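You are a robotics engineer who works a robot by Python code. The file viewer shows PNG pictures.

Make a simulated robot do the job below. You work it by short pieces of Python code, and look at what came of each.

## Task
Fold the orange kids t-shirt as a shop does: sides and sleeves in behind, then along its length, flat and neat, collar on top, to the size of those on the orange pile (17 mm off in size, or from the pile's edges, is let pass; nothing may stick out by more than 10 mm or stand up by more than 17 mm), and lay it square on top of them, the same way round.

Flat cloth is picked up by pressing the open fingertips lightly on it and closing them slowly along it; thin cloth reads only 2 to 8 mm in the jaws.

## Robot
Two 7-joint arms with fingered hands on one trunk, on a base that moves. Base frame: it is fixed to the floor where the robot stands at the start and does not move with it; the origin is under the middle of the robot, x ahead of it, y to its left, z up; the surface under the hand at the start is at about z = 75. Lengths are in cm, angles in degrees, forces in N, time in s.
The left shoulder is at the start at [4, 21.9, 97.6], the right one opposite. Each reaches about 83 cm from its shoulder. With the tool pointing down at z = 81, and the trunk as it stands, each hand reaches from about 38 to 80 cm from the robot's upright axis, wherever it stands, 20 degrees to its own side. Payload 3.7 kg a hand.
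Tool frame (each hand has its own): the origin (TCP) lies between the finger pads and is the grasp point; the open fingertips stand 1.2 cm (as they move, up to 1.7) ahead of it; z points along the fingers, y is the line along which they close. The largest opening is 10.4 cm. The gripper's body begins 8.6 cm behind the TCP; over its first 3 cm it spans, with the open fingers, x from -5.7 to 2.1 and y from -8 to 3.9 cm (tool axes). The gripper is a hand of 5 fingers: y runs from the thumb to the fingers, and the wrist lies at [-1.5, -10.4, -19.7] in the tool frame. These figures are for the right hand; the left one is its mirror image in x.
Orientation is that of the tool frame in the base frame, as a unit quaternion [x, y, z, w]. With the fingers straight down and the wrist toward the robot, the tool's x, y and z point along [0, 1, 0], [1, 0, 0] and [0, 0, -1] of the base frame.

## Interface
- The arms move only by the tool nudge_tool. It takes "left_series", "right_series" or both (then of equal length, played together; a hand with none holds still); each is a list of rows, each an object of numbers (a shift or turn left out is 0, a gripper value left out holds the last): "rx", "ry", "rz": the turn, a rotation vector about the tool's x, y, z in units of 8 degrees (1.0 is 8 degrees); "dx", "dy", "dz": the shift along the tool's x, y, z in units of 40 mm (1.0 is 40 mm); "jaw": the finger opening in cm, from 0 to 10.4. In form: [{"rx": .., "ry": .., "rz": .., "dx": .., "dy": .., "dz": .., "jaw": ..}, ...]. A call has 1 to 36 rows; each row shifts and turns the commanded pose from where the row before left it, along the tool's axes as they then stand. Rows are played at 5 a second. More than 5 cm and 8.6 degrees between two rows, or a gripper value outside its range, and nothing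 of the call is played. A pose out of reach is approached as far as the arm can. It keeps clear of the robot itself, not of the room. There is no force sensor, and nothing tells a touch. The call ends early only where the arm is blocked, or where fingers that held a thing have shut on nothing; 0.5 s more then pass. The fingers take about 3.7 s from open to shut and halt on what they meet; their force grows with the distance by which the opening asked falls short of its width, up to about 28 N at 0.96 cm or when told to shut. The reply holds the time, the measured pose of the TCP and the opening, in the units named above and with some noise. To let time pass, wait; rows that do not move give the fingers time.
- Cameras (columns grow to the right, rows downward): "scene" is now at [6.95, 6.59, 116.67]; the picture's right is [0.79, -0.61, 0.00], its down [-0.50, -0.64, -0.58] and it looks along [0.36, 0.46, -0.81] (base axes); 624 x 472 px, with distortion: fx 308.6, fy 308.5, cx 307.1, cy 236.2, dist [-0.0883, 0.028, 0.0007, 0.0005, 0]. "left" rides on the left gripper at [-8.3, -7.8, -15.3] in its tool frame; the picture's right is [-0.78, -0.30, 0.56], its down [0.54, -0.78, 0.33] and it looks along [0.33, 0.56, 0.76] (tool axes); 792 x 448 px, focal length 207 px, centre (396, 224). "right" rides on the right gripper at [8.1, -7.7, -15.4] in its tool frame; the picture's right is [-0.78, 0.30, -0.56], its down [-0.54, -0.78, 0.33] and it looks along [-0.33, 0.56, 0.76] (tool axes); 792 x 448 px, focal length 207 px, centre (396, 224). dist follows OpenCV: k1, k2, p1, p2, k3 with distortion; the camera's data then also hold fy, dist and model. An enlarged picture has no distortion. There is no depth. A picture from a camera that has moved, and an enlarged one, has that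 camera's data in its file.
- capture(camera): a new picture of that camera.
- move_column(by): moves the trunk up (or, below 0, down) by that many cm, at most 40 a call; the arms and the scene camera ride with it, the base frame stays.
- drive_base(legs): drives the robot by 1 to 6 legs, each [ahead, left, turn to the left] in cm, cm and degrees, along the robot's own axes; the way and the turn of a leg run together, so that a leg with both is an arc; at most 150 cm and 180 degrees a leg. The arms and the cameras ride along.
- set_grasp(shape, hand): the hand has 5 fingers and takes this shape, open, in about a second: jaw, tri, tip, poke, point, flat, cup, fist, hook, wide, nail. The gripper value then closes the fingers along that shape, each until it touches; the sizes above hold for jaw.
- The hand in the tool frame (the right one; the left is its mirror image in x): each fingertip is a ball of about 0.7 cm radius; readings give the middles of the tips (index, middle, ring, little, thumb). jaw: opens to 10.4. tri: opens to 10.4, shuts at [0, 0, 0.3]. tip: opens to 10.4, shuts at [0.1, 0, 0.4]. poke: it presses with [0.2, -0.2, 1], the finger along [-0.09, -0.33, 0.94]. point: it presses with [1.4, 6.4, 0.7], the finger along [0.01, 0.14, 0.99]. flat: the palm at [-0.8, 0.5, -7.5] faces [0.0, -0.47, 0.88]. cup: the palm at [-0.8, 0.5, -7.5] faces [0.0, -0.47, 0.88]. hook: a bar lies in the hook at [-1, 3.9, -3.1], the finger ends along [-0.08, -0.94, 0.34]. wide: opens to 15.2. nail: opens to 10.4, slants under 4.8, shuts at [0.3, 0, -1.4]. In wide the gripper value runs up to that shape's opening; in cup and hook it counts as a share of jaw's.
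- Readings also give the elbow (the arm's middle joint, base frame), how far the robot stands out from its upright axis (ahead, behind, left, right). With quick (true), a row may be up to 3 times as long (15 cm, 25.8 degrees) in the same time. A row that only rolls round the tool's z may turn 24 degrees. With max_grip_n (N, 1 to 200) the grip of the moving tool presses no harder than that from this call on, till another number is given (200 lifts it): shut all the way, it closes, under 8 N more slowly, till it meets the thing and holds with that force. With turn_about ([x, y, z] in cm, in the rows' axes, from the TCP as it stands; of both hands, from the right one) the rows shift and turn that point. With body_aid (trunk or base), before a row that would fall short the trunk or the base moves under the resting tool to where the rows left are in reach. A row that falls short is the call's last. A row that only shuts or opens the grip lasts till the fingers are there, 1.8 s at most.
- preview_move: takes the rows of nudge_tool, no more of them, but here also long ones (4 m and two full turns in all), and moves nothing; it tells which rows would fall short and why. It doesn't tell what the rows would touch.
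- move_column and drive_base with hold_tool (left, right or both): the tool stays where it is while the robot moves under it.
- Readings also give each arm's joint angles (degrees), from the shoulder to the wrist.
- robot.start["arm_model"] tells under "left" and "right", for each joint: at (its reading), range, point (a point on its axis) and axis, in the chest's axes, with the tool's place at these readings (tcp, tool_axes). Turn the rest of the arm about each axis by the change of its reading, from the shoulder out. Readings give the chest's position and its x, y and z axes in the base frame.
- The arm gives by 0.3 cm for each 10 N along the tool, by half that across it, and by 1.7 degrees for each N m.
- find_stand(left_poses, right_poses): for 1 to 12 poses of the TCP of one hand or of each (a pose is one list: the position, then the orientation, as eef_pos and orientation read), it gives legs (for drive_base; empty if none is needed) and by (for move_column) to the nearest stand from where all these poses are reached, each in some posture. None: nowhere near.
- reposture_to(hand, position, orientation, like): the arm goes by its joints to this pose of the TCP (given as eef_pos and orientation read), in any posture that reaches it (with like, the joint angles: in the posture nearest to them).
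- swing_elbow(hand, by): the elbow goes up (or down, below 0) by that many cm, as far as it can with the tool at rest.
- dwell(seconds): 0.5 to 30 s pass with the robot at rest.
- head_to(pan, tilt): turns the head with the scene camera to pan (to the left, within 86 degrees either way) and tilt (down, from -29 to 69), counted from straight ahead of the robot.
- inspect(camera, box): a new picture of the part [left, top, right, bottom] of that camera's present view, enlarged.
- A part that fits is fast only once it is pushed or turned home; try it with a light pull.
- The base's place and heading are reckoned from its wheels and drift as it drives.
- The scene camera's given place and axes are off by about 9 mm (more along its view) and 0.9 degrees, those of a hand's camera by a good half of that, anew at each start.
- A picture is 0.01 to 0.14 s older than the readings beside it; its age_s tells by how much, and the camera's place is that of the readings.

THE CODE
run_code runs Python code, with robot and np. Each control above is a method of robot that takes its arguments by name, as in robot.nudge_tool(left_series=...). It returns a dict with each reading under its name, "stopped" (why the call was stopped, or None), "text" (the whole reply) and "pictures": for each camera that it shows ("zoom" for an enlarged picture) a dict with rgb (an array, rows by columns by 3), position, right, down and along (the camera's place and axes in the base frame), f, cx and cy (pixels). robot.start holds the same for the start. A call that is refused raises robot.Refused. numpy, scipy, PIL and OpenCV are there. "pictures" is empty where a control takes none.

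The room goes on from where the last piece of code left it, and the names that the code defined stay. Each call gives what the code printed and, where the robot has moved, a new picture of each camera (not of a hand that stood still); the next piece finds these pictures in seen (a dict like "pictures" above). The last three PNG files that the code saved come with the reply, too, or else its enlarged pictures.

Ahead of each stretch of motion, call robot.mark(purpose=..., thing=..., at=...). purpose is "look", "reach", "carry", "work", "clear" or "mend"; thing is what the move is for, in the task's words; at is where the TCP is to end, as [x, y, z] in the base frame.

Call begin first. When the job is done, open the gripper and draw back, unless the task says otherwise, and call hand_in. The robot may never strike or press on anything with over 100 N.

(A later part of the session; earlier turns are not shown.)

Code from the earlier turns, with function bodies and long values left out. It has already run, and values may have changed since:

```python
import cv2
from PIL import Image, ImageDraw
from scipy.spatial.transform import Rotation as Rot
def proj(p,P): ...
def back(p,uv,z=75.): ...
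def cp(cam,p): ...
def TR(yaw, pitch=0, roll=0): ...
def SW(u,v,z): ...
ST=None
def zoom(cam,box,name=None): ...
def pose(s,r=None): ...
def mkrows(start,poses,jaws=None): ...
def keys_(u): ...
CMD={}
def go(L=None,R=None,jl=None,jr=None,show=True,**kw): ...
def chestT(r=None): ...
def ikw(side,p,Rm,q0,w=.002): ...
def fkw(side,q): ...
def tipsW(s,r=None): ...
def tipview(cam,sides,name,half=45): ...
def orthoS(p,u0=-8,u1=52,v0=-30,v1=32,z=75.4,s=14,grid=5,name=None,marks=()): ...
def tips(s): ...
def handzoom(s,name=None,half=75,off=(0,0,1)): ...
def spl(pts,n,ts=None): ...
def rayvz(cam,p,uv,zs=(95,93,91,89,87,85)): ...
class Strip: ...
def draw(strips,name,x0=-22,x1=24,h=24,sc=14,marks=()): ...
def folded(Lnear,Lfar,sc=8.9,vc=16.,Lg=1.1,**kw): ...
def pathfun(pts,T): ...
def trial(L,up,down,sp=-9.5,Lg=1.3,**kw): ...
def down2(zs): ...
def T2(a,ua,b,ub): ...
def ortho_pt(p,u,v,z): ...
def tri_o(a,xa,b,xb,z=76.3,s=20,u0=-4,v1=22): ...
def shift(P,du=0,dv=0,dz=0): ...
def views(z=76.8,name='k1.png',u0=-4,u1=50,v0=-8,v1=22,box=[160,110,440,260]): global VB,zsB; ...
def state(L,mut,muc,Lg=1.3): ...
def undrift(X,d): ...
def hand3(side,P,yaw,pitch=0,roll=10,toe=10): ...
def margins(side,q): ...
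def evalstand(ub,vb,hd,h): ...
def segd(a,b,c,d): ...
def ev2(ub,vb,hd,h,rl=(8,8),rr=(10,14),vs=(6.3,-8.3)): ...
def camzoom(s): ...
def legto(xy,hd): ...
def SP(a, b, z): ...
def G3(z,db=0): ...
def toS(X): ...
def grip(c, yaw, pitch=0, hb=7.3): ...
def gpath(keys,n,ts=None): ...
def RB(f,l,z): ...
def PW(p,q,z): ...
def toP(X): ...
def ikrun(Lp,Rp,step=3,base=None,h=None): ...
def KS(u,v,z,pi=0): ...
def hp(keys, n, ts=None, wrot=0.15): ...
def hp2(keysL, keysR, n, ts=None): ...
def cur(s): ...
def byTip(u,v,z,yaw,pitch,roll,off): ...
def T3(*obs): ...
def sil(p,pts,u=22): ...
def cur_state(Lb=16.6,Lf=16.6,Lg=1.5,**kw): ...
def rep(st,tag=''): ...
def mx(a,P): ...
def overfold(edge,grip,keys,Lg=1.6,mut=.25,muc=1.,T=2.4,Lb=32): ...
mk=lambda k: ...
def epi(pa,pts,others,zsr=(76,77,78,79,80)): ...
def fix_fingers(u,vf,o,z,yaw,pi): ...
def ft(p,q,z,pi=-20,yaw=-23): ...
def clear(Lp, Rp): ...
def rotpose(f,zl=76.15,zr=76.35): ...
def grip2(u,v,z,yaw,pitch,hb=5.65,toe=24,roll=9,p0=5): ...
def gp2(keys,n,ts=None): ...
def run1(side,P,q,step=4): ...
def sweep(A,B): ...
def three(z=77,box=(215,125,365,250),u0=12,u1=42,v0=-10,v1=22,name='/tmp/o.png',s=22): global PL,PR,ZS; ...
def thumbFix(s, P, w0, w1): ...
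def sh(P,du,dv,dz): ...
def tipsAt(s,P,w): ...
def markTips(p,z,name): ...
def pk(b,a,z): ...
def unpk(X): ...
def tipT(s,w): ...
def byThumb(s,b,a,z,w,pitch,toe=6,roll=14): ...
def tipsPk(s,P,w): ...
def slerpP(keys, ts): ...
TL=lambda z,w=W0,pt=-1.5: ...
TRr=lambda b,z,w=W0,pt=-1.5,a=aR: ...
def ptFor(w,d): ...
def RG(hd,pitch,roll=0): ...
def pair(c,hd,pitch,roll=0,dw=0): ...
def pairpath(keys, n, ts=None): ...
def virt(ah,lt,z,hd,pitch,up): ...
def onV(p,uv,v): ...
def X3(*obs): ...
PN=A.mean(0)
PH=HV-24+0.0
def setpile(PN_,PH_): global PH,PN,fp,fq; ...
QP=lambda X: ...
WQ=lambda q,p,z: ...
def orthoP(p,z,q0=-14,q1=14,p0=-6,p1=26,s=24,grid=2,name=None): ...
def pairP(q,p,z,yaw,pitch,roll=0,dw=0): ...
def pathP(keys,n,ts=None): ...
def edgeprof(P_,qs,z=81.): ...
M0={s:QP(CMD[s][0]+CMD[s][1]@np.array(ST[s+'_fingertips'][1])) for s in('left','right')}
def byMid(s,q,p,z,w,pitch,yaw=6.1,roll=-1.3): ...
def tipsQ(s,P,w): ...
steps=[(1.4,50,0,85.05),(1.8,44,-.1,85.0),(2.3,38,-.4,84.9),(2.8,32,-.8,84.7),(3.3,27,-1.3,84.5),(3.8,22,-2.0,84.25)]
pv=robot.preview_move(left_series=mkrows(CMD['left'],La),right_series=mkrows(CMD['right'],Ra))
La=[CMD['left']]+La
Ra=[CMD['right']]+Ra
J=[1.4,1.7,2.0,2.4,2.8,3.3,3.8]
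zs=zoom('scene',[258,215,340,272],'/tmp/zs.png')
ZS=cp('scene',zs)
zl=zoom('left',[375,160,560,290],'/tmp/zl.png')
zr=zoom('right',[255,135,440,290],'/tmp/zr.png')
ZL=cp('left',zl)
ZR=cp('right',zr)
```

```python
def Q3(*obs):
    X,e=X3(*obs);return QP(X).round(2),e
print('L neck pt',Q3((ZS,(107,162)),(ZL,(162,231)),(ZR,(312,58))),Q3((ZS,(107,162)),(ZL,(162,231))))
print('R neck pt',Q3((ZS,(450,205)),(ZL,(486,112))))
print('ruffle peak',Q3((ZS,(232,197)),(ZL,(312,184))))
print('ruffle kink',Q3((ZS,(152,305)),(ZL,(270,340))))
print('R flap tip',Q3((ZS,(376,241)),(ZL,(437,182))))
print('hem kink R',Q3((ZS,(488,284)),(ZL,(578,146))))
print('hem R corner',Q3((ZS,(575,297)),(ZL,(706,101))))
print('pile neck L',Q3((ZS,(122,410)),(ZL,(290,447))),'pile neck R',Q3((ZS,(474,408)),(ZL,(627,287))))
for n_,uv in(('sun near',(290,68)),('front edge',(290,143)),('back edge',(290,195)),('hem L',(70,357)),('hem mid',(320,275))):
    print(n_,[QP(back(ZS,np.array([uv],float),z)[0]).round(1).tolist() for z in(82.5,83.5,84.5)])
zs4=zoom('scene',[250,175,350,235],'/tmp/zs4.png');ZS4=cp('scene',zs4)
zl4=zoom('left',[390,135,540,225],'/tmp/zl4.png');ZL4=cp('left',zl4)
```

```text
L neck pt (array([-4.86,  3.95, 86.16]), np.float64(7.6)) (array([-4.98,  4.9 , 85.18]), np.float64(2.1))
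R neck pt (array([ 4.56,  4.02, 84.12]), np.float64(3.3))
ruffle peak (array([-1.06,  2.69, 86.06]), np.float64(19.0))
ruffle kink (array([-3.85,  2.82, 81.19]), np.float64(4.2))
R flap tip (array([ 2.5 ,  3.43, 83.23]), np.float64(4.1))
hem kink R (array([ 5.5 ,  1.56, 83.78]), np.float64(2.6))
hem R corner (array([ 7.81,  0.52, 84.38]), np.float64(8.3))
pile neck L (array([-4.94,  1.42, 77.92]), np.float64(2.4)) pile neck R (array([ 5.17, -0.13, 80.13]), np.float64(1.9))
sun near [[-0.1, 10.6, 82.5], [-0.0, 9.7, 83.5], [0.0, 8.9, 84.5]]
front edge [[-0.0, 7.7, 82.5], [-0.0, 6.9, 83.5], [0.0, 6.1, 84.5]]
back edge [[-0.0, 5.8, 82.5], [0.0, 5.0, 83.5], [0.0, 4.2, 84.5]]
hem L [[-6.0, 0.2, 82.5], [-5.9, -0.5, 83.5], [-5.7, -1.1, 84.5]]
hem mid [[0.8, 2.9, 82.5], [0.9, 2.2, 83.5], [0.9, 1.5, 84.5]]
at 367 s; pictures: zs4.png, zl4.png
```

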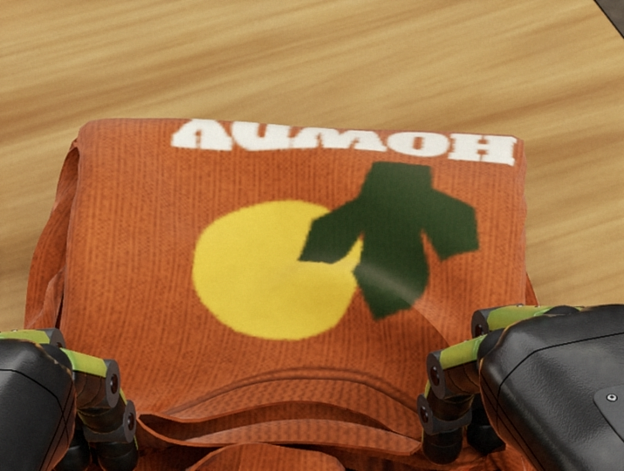

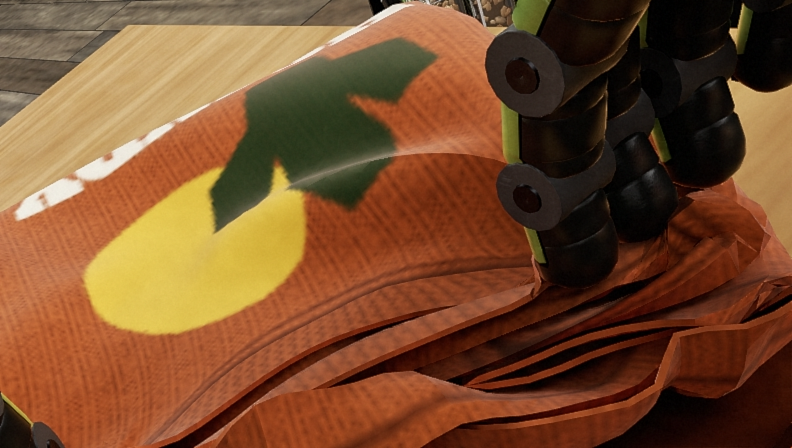

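```python
cL=tipsQ('left',CMD['left'],3.8)[1];cR=tipsQ('right',CMD['right'],3.8)[1];print(cL,cR)
st=[(4.2,18,-.5,.1),(4.5,13,-1.2,.5),(4.8,8,-1.8,1.5),(5,3,-2.0,3.0),(5,-2,-1.8,4.6),(5,-6,-1.3,5.8),(5,-8,-1.0,6.3)]
La=[byMid('left',cL[0]-.1*i,cL[1]+d,cL[2]+h,w,pt,yaw=6.1-.6*i) for i,(w,pt,d,h) in enumerate(st)];Ra=[byMid('right',cR[0]+.15*i,cR[1]+d*1.3,cR[2]+h,w,pt,yaw=6.1-.6*i) for i,(w,pt,d,h) in enumerate(st)]
J=[s[0] for s in st];print(mx(CMD['left'],La),clear(La,Ra))
pv=robot.preview_move(left_series=mkrows(CMD['left'],La),right_series=mkrows(CMD['right'],Ra));print(pv['text'][:30]);assert pv['text'].startswith('every')
robot.mark(purpose='clear',thing='folded orange kids t-shirt',at=[float(x) for x in Ra[-1][0]])
r=go(La,Ra,J,J,show=False)
zs=zoom('scene',[240,170,360,280],'/tmp/zs.png');ZS=cp('scene',zs)
def boxof(cam,pts,m=8):
    p=cp(cam,robot.capture(camera=cam)['pictures'][cam]);uv=proj(p,np.array(pts));return [uv[:,0].min()-m,uv[:,1].min()-m,uv[:,0].max()+m,uv[:,1].max()+m]
PB=[WQ(q,p,z) for q in(-10.5,10) for p in(-1,22.5) for z in(80,85)]
zl=zoom('left',boxof('left',PB),'/tmp/zl.png');zr=zoom('right',boxof('right',PB),'/tmp/zr.png');ZL=cp('left',zl);ZR=cp('right',zr)
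```

```text
[-7.21  3.75 84.25] [ 6.77  4.8  84.25]
(np.float64(1.91), np.float64(5.05)) [ 6.7 12.6 12.6  6.7]
every row is in reach
left fin
left uvz [ 61.99 -19.21  91.6 ] err [ 0.11  0.16 -0.08] [-0.11  0.17 -0.21] open 4.94
right uvz [ 75.75 -24.09  91.52] err [ 0.16  0.08 -0.08] [-0.4  -0.35  0.05] open 4.94
at 369 s; pictures: scene, right, left, zs.png, zl.png, zr.png
```

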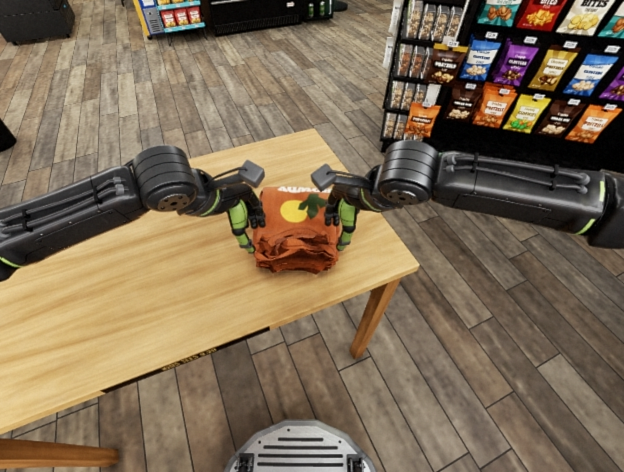

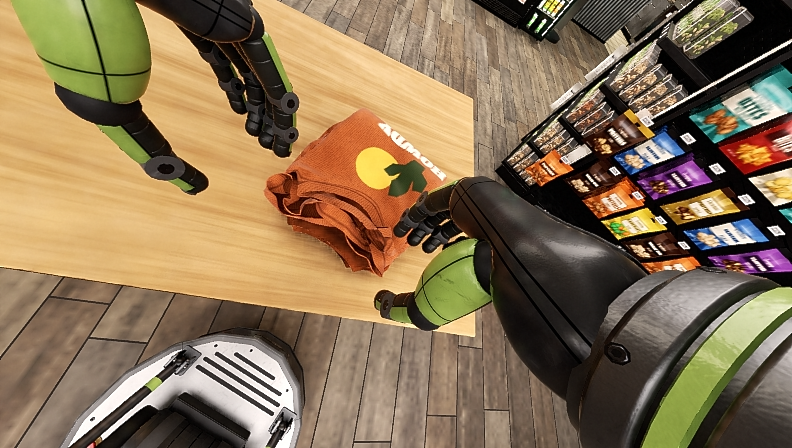

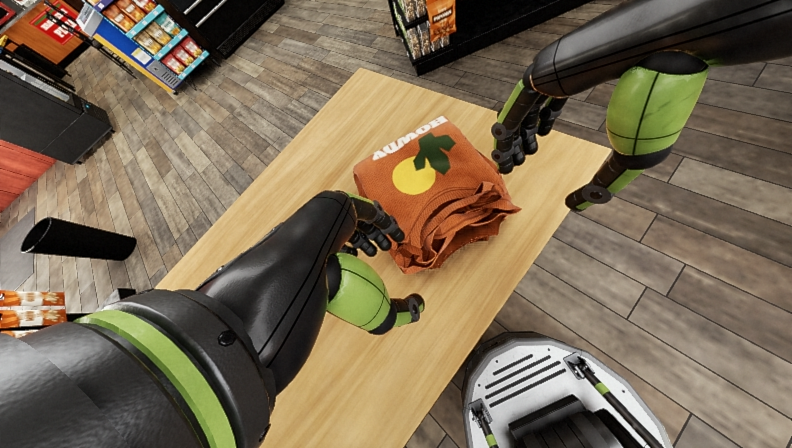

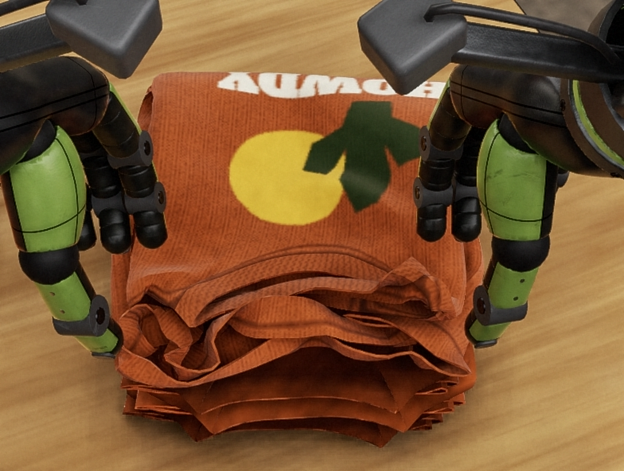

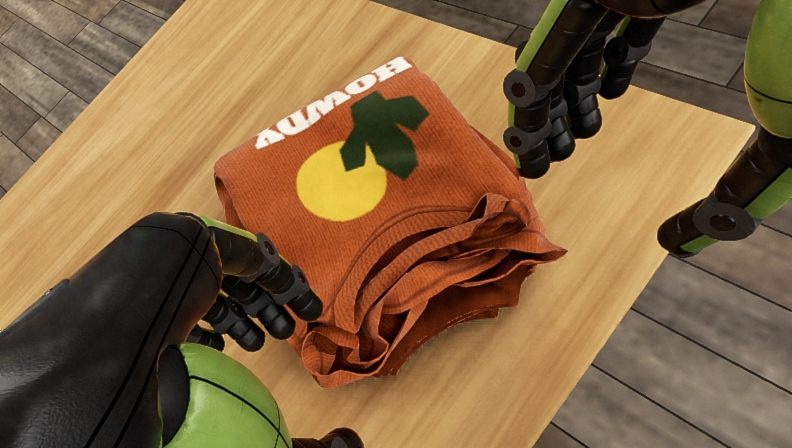

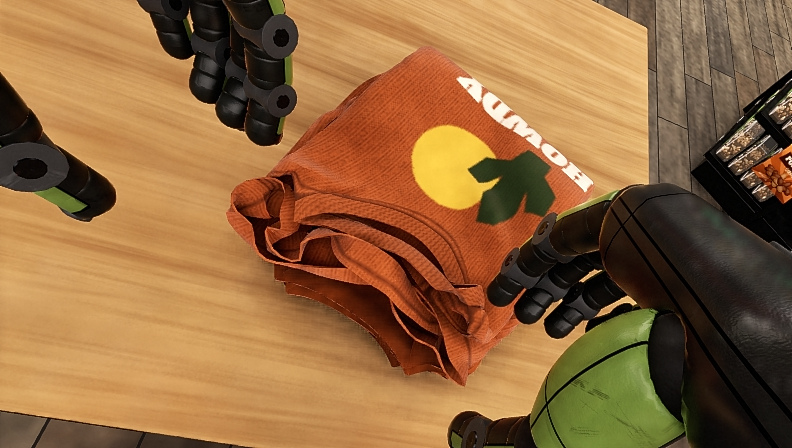

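```python
CB=[WQ(q,p,z) for q in(-10,10) for p in(-1.5,9) for z in(82,85)]
zs=zoom('scene',[258,222,340,275]);ZS=cp('scene',zs)
zl=zoom('left',boxof('left',CB,2));zr=zoom('right',boxof('right',CB,2));ZL=cp('left',zl);ZR=cp('right',zr)
def up2(z,name,f=2): im=Image.fromarray(z['rgb']);im.resize((int(im.width*f),int(im.height*f)),Image.LANCZOS).save(name)
up2(zs,'/tmp/zs.png');up2(zl,'/tmp/zl.png');up2(zr,'/tmp/zr.png')
print([QP(np.array(p['position'])).round(1) for p in(ZS,ZL,ZR)])
```

```text
[array([  1.4, -35.6, 136.3]), array([ -4.4,  -5.3, 110.2]), array([  3.8,  -5.9, 108.2])]
at 369 s; pictures: zs.png, zl.png, zr.png
```

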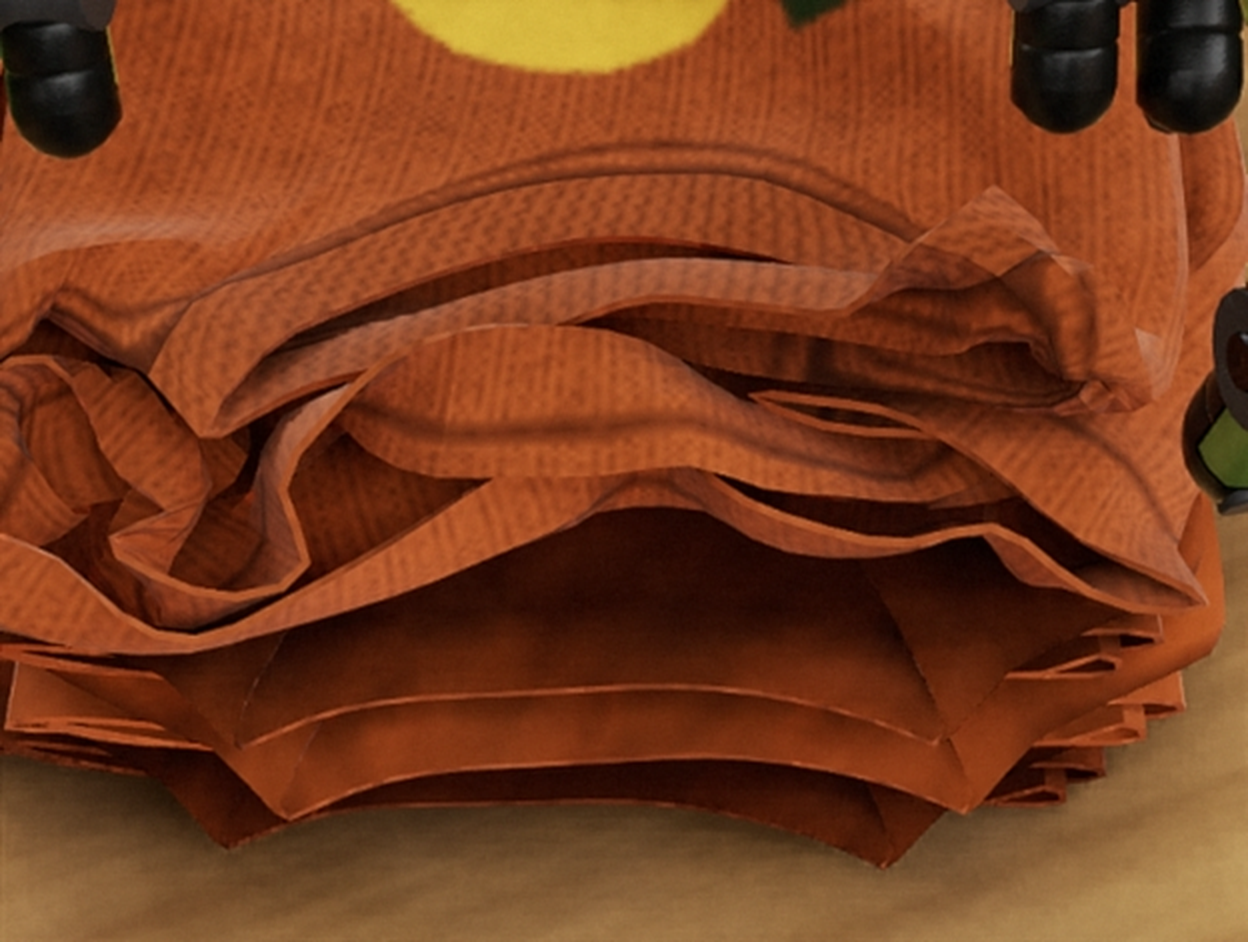

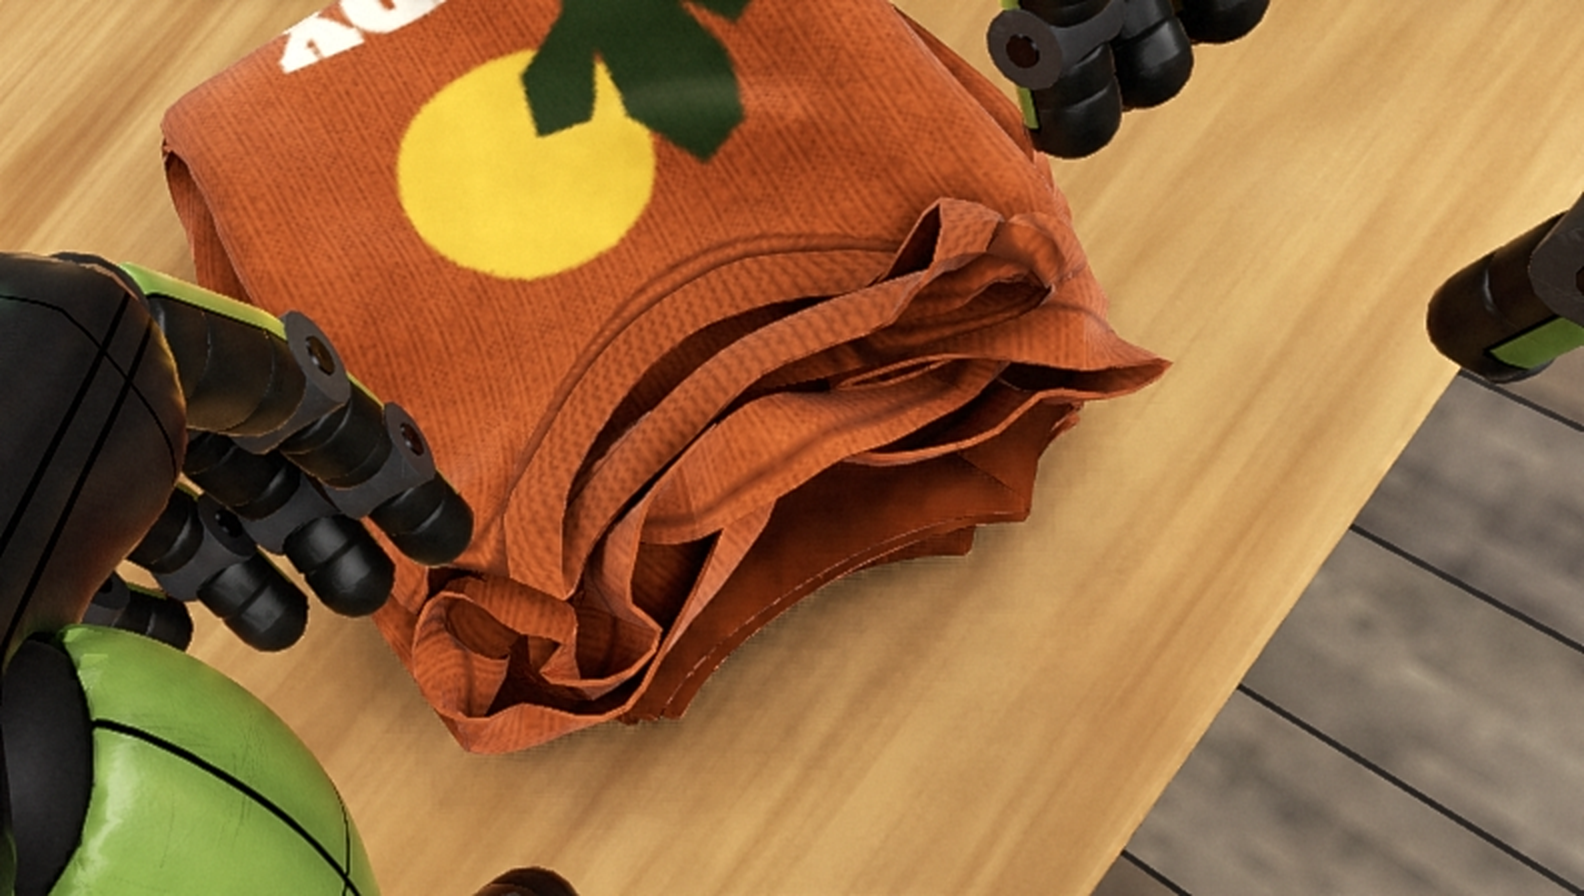

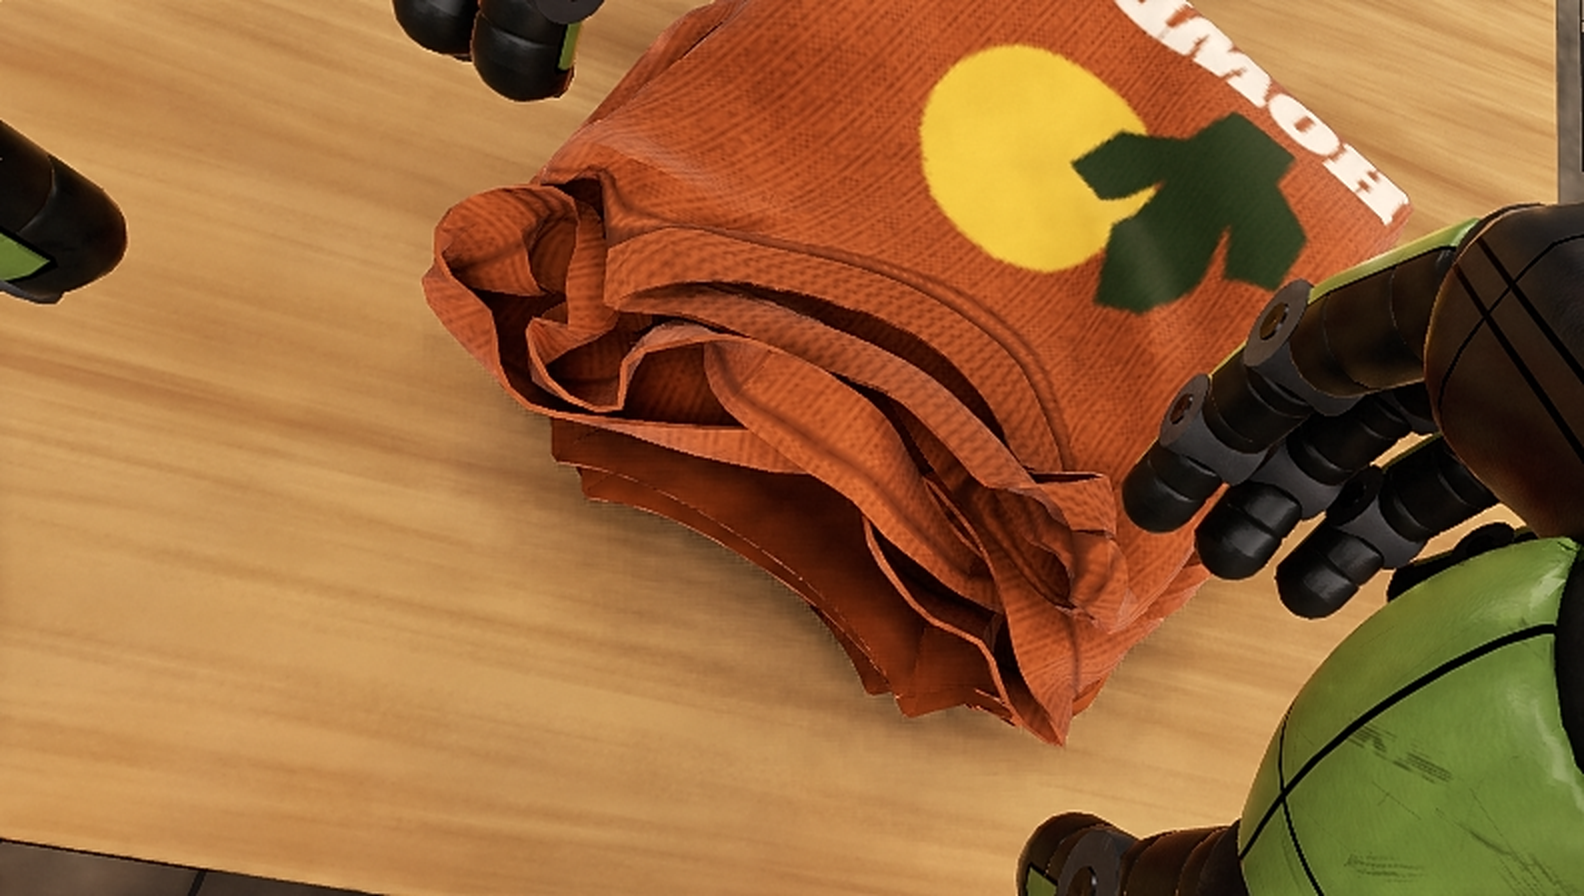

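```python
def adj(p,pts,uvs):
    # small rotation of a camera so that known points land on their pixels
    from scipy.optimize import least_squares
    def mkp(w):
        Rm=Rot.from_rotvec(w).as_matrix();q=dict(p)
        for k in('right','down','along'): q[k]=Rm@np.array(p[k])
        return q
    f=lambda w:np.r_[(proj(mkp(w),np.array(pts))-np.array(uvs)).ravel(),w*60]
    w=least_squares(f,np.zeros(3)).x;return mkp(w),np.degrees(w).round(2),np.abs(f(w)[:-3]).max().round(1)
H=lambda x,y:(x/2,y/2)
NL,NR=back(ZS,np.array([H(238,748),H(938,741)]),80.)
print(QP(NL),QP(NR))
ZLa,w1,e1=adj(ZL,[NL,NR],[H(660,718),H(1029,519)]);ZRa,w2,e2=adj(ZR,[NL,NR],[H(553,461),H(908,716)]);print(w1,e1,w2,e2)
pts={'L neck pt':((212,436),(562,598),(606,302)),'R neck pt':((995,186),(941,199),(1106,476)),'hem R corner':((1205,600),(1171,363),(1063,744)),'R flap tip':((753,396),(830,389),(926,481)),
'ruffle kink':((305,568),(660,635),(619,407)),'ruffle kink2':((112,542),(548,667),(529,322)),'hem kink R':((990,527),(1036,392),(988,645)),'R shoulder':((1103,385),(1050,290),(1073,607)),'cactus tip':((800,25),(706,160),(1143,311)),'L shoulder':((50,292),(430,570),(603,172))}
for k,(a,b,c) in pts.items(): print(k,Q3((ZS,H(*a)),(ZLa,H(*b)),(ZRa,H(*c))),Q3((ZLa,H(*b)),(ZRa,H(*c))))
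```

```text
[-4.88  0.03 80.  ] [ 5.02  0.04 80.  ]
[ 0.15 -0.1   1.43] 1.7 [-1.29  0.19  0.77] 4.8
L neck pt (array([-5.23,  2.46, 84.35]), np.float64(7.5)) (array([-5.27,  2.41, 84.67]), np.float64(0.3))
R neck pt (array([ 5.7 ,  5.63, 85.7 ]), np.float64(4.1)) (array([ 5.48,  5.34, 86.4 ]), np.float64(0.1))
hem R corner (array([ 8.7 ,  1.13, 82.  ]), np.float64(2.1)) (array([ 8.5 ,  1.  , 82.61]), np.float64(0.1))
R flap tip (array([ 2.34,  4.23, 82.63]), np.float64(3.4)) (array([ 2.27,  4.13, 82.96]), np.float64(0.1))
ruffle kink (array([-3.87,  1.09, 83.09]), np.float64(3.6)) (array([-3.85,  1.  , 83.59]), np.float64(1.2))
ruffle kink2 (array([-6.45,  1.49, 83.25]), np.float64(4.9)) (array([-6.28,  1.33, 84.06]), np.float64(1.3))
hem kink R (array([ 5.74,  1.76, 82.9 ]), np.float64(1.8)) (array([ 5.71,  1.72, 83.13]), np.float64(0.3))
R shoulder (array([ 7.03,  3.36, 83.9 ]), np.float64(9.5)) (array([ 6.67,  3.07, 84.7 ]), np.float64(0.1))
cactus tip (array([ 3.63, 12.29, 81.51]), np.float64(10.4)) (array([ 3.86, 12.65, 81.05]), np.float64(9.0))
L shoulder (array([-7.44,  4.63, 84.62]), np.float64(4.8)) (array([-7.52,  4.7 , 84.48]), np.float64(4.2))
at 369 s; pictures: none, as the robot has not moved
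```

```python
def rotcam(p,w):
    Rm=Rot.from_rotvec(np.radians(w)).as_matrix();q=dict(p)
    for k in('right','down','along'): q[k]=Rm@np.array(p[k])
    return q
zs=zoom('scene',[245,178,355,278]);ZSf=cp('scene',zs)
zl=zoom('left',boxof('left',PB,2));zr=zoom('right',boxof('right',PB,2));ZLf=rotcam(cp('left',zl),w1);ZRf=rotcam(cp('right',zr),w2)
def rawO(p,z,q0=-12,q1=12,p0=-3,p1=25,s=12):
    Hh=int((p1-p0)*s);W=int((q1-q0)*s);Pv=p1-(np.arange(Hh)+.5)/s;Qv=q0+(np.arange(W)+.5)/s
    X=PN+Qv[None,:,None]*fq+Pv[:,None,None]*fp+np.array([0,0,z]);uv=proj(p,X).astype(np.float32)
    return cv2.remap(np.ascontiguousarray(p['rgb']),uv[...,0],uv[...,1],cv2.INTER_LINEAR).astype(np.float32)
def hmatch(A,B,pts,win=1.5,zs_=np.arange(80.5,87.01,.1),s=12):
    g=lambda im:im[...,1]/(im.sum(-1)+1)
    OA=[g(rawO(A,z)) for z in zs_];OB=[g(rawO(B,z)) for z in zs_];out=[]
    for q,p in pts:
        x=int((q+12)*s);y=int((25-p)*s);w=int(win*s);sc=[]
        for a,b in zip(OA,OB):
            a=a[y-w:y+w,x-w:x+w];b=b[y-w:y+w,x-w:x+w];a=a-a.mean();b=b-b.mean();sc.append((a*b).sum()/np.sqrt((a*a).sum()*(b*b).sum()+1e-12))
        i=int(np.argmax(sc));out.append((q,p,round(zs_[i],1),round(sc[i],2)))
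    return out
P_=[(0,9.5),(-3,11),(-3,15),(0,16),(3,11),(5.5,15),(3.5,17.5),(-3,19.5),(1,19.5),(5,19.3)]
print(np.array(hmatch(ZSf,ZLf,P_)));print(np.array(hmatch(ZSf,ZRf,P_))[:,2:].T);print(np.array(hmatch(ZLf,ZRf,P_))[:,2:].T)
Image.fromarray(np.hstack([orthoP(P,84,s=23) for P in(ZSf,ZLf,ZRf)])).save('/tmp/o4.png')
```

```text
[[ 0.    9.5  82.3   0.97]
 [-3.   11.   82.9   0.97]
 [-3.   15.   81.2   0.96]
 [ 0.   16.   83.2   0.92]
 [ 3.   11.   82.8   0.94]
 [ 5.5  15.   83.4   0.89]
 [ 3.5  17.5  82.7   0.98]
 [-3.   19.5  82.9   0.95]
 [ 1.   19.5  82.4   0.97]
 [ 5.   19.3  83.1   0.95]]
[[83.2  83.4  84.9  83.9  83.5  85.8  83.9  83.3  80.5  80.9 ]
 [ 0.78  0.94  0.75  0.81  0.69  0.86  0.55  0.79  0.7   0.92]]
[[83.7  83.4  84.3  84.5  84.1  85.3  84.8  84.1  84.5  81.4 ]
 [ 0.99  0.99  0.99  0.96  0.95  0.93  0.9   0.82  0.85  0.78]]
at 369 s; pictures: o4.png
```

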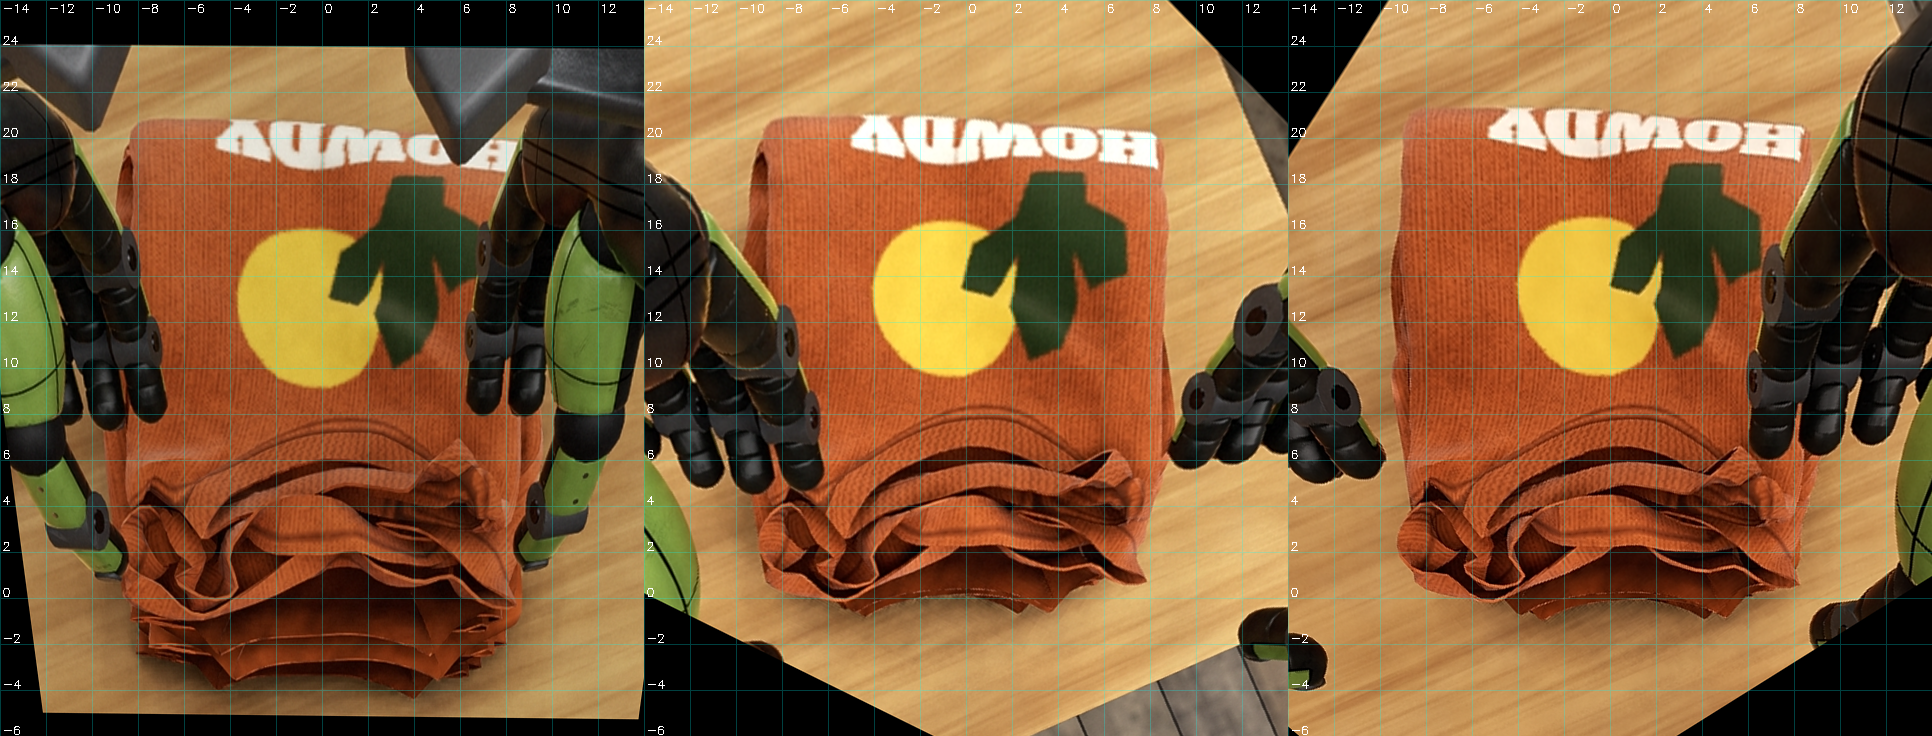

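```python
BR=SW(0,0,0)-SW(0,0,0)
def hand(s,q,p,z,w,pitch,toe=6,roll=15,tip=1,yaw=0):
    # pose by one fingertip (true place; the right hand stands 0.45 to the right of its reading)
    sg=1 if s=='right' else -1
    Rm=TR(PH+yaw+sg*toe,pitch,sg*roll);return (WQ(q-(.45 if s=='right' else 0),p,z)-Rm@tipT(s,w)[tip],Rm)
def tipsTrue(s,P,w): return tipsQ(s,P,w)+([.45,0,0] if s=='right' else 0)
KL=[(-7.7,6.2,87.2),(-7.7,7.1,84.7)];KR=[(7.0,7.6,88),(6.8,8.5,84.8)]
La=slerpP([CMD['left']]+[hand('left',*k,5,-9) for k in KL],np.array([.08,.28,.52,.75,.92,1]));Ra=slerpP([CMD['right']]+[hand('right',*k,5,-9) for k in KR],np.array([.08,.28,.52,.75,.92,1]))
SL=[(-7.7,6.7,84.15),(-7.6,5.8,83.85),(-7.45,4.8,83.6),(-7.25,3.7,83.35),(-7.0,2.6,83.1),(-6.75,1.5,82.9),(-6.5,.4,82.8),(-6.4,-.6,83.0),(-6.5,-1.3,84.0),(-7,-1.3,86.3),(-8,-.3,88.5),(-8.6,.6,89.5)]
SR=[(6.8,8.0,84.2),(6.8,7.0,83.95),(6.8,5.9,83.7),(6.85,4.7,83.45),(6.9,3.5,83.2),(7.0,2.3,83.0),(7.1,1.1,82.9),(7.2,0,83.1),(7.3,-.8,84.1),(7.7,-.9,86.3),(8.6,0,88.5),(9.2,.8,89.5)]
La+=[hand('left',*k,5,-9) for k in SL];Ra+=[hand('right',*k,5,-9) for k in SR]
print(mx(CMD['left'],La),mx(CMD['right'],Ra),clear(La,Ra))
print(tipsTrue('left',La[6],5).round(1).tolist(),tipsTrue('right',Ra[6],5).round(1).tolist())
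pv=robot.preview_move(left_series=mkrows(CMD['left'],La),right_series=mkrows(CMD['right'],Ra));print(pv['text'][:30])
```

```text
(np.float64(2.62), np.float64(1.12)) (np.float64(2.54), np.float64(1.45)) [ 6.  11.8 12.1  6. ]
[[-6.1, 6.5, 84.6], [-7.7, 6.7, 84.2], [-9.3, 7.0, 84.0], [-11.1, 7.5, 84.8], [-7.6, 0.2, 85.5]] [[5.2, 7.8, 84.7], [6.8, 8.0, 84.2], [8.4, 8.3, 84.1], [10.2, 8.8, 84.9], [6.7, 1.5, 85.5]]
every row is in reach
left fin
at 369 s; pictures: scene
```

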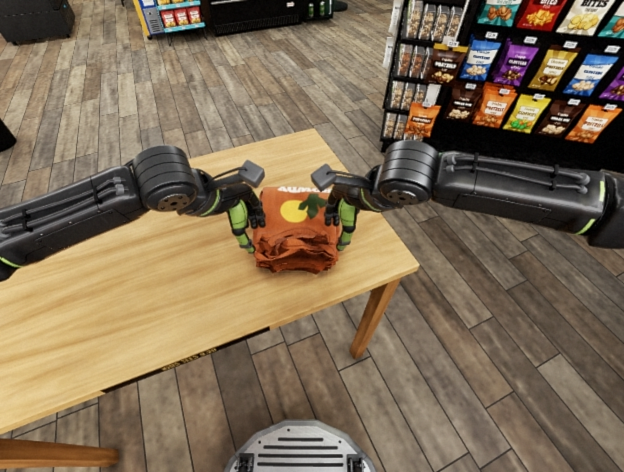

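```python
robot.mark(purpose='work',thing='orange kids t-shirt (smooth the collar end flat)',at=[float(x) for x in Ra[13][0]])
r=go(La,Ra,show=False)
def look(z=83.5,name='/tmp/o4.png',big=True):
    global ZSf,ZLf,ZRf,ZS,ZL,ZR
    zs=zoom('scene',[245,178,355,278]);ZSf=cp('scene',zs)
    zl=zoom('left',boxof('left',PB,2));zr=zoom('right',boxof('right',PB,2));ZLf=rotcam(cp('left',zl),w1);ZRf=rotcam(cp('right',zr),w2)
    Image.fromarray(np.hstack([orthoP(P,z,s=23) for P in(ZSf,ZLf,ZRf)])).save(name)
    if big:
        zs=zoom('scene',[255,222,343,277]);ZS=cp('scene',zs);zl=zoom('left',boxof('left',CB,2));zr=zoom('right',boxof('right',CB,2));ZL=rotcam(cp('left',zl),w1);ZR=rotcam(cp('right',zr),w2)
        up2(zs,'/tmp/zs.png');Image.fromarray(np.vstack([zl['rgb'],zr['rgb']])).resize((1188,1344),Image.LANCZOS).save('/tmp/zz.png')
look()
```

```text
left uvz [ 60.3  -20.88  90.54] err [ 0.09  0.2  -0.11] [-0.08  0.27 -0.03] open 5.02
right uvz [ 75.66 -26.91  90.63] err [ 0.16  0.04 -0.02] [-0.17  0.03  0.2 ] open 4.97
at 373 s; pictures: scene, right, left, o4.png, zs.png, zz.png
```

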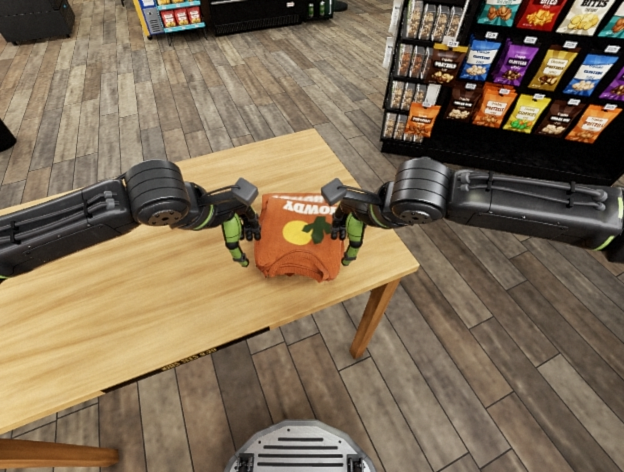

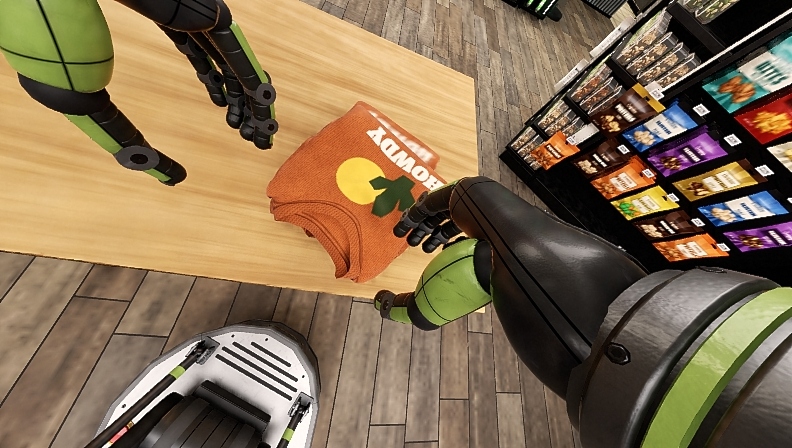

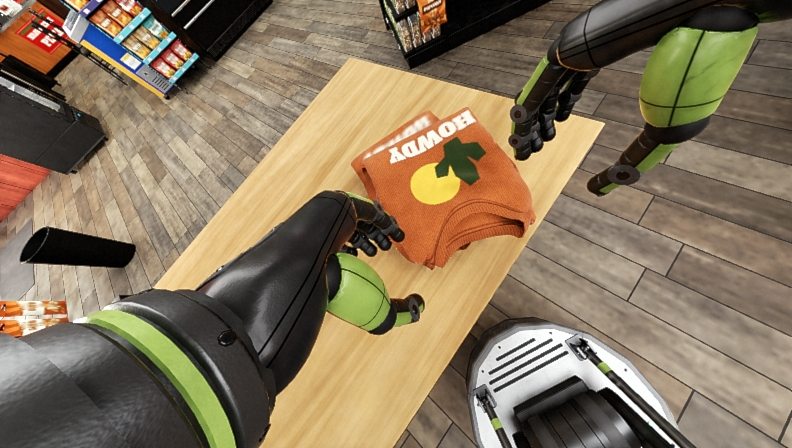

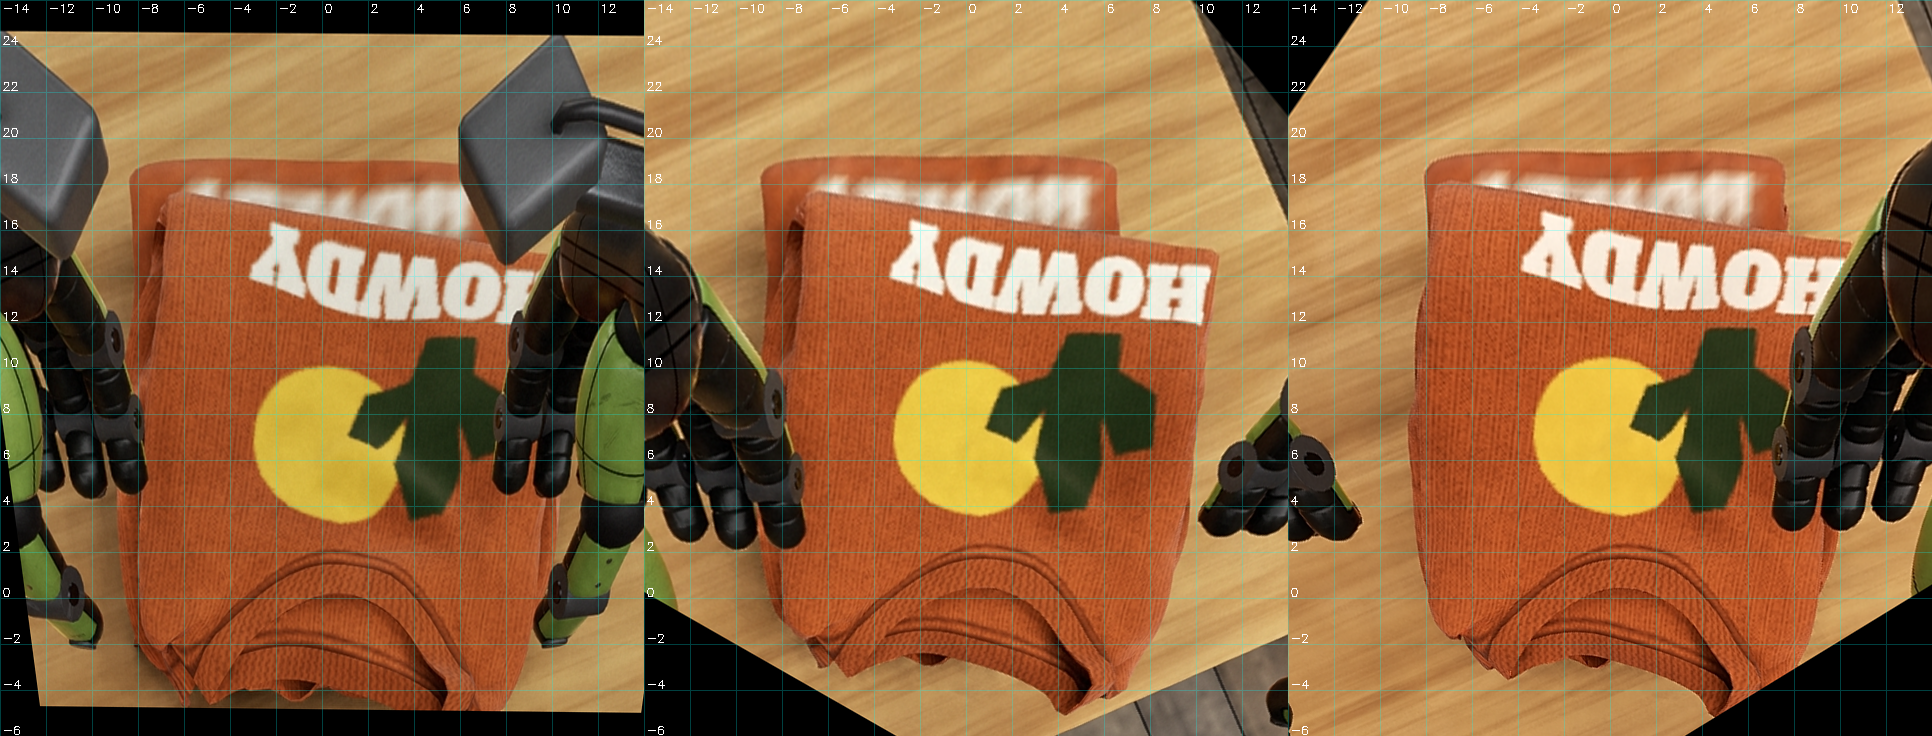

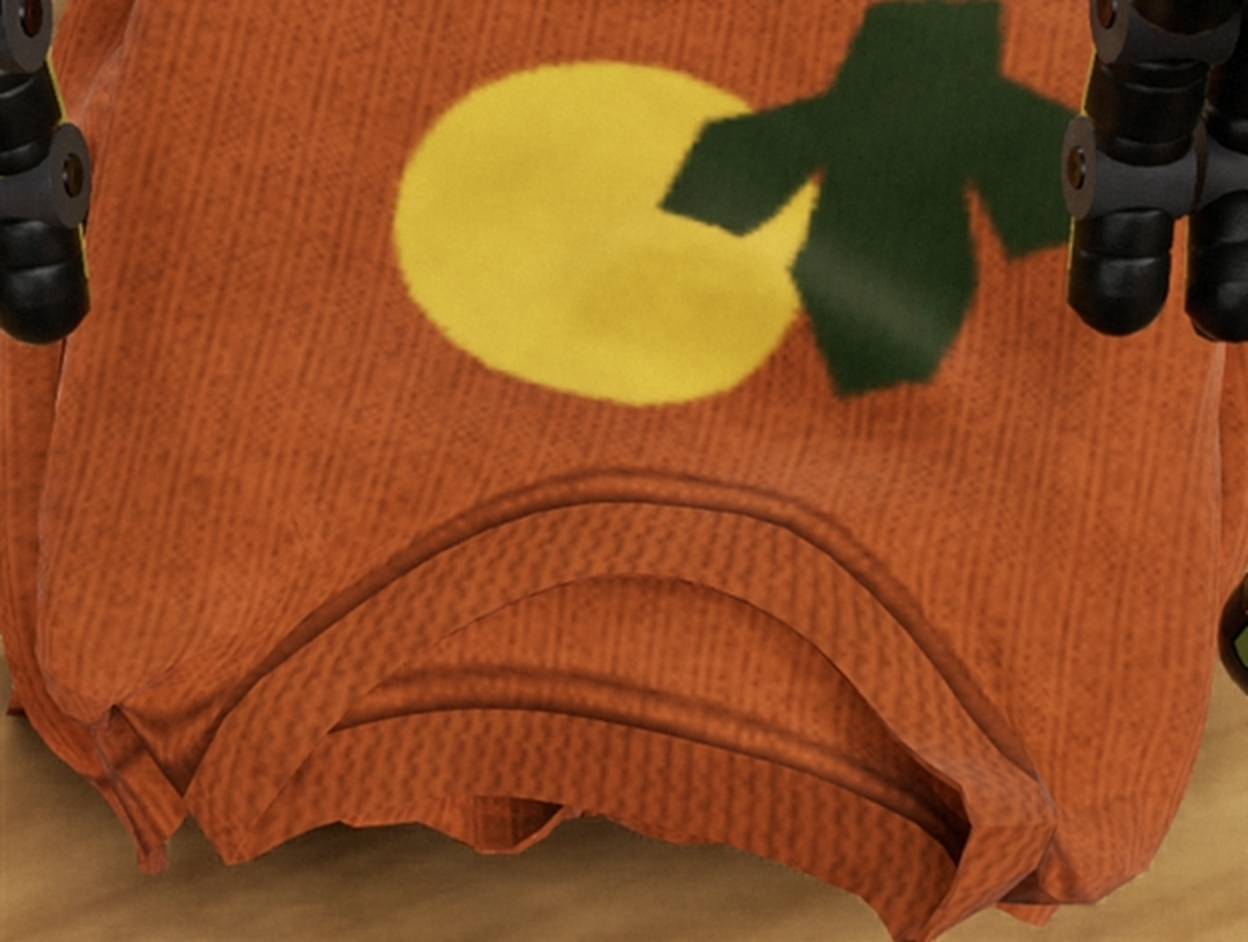

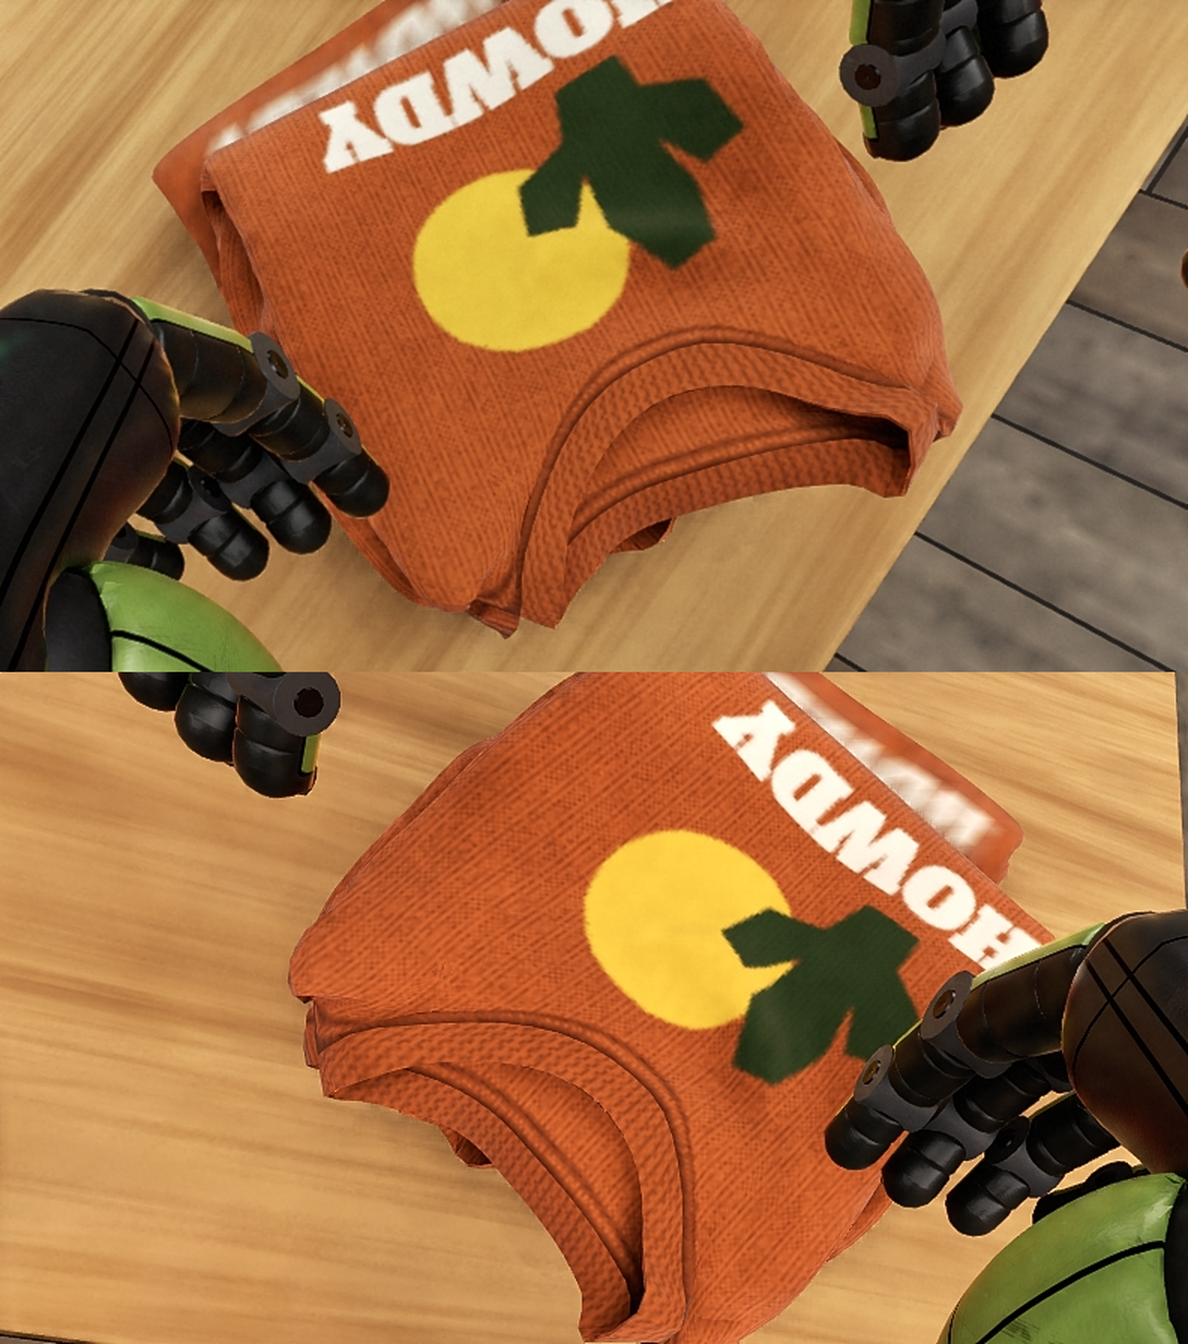

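```python
CB=[WQ(q,p,z) for q in(-10,10) for p in(-7,4) for z in(81,85)]
PB=[WQ(q,p,z) for q in(-10.5,11) for p in(-6,22.5) for z in(80,85)]
zs=zoom('scene',[252,240,345,292]);ZS=cp('scene',zs);zl=zoom('left',boxof('left',CB,2));zr=zoom('right',boxof('right',CB,2));ZL=rotcam(cp('left',zl),w1);ZR=rotcam(cp('right',zr),w2)
up2(zs,'/tmp/zs.png');up2(zl,'/tmp/zl.png');up2(zr,'/tmp/zr.png')
```

```text
at 373 s; pictures: zs.png, zl.png, zr.png
```

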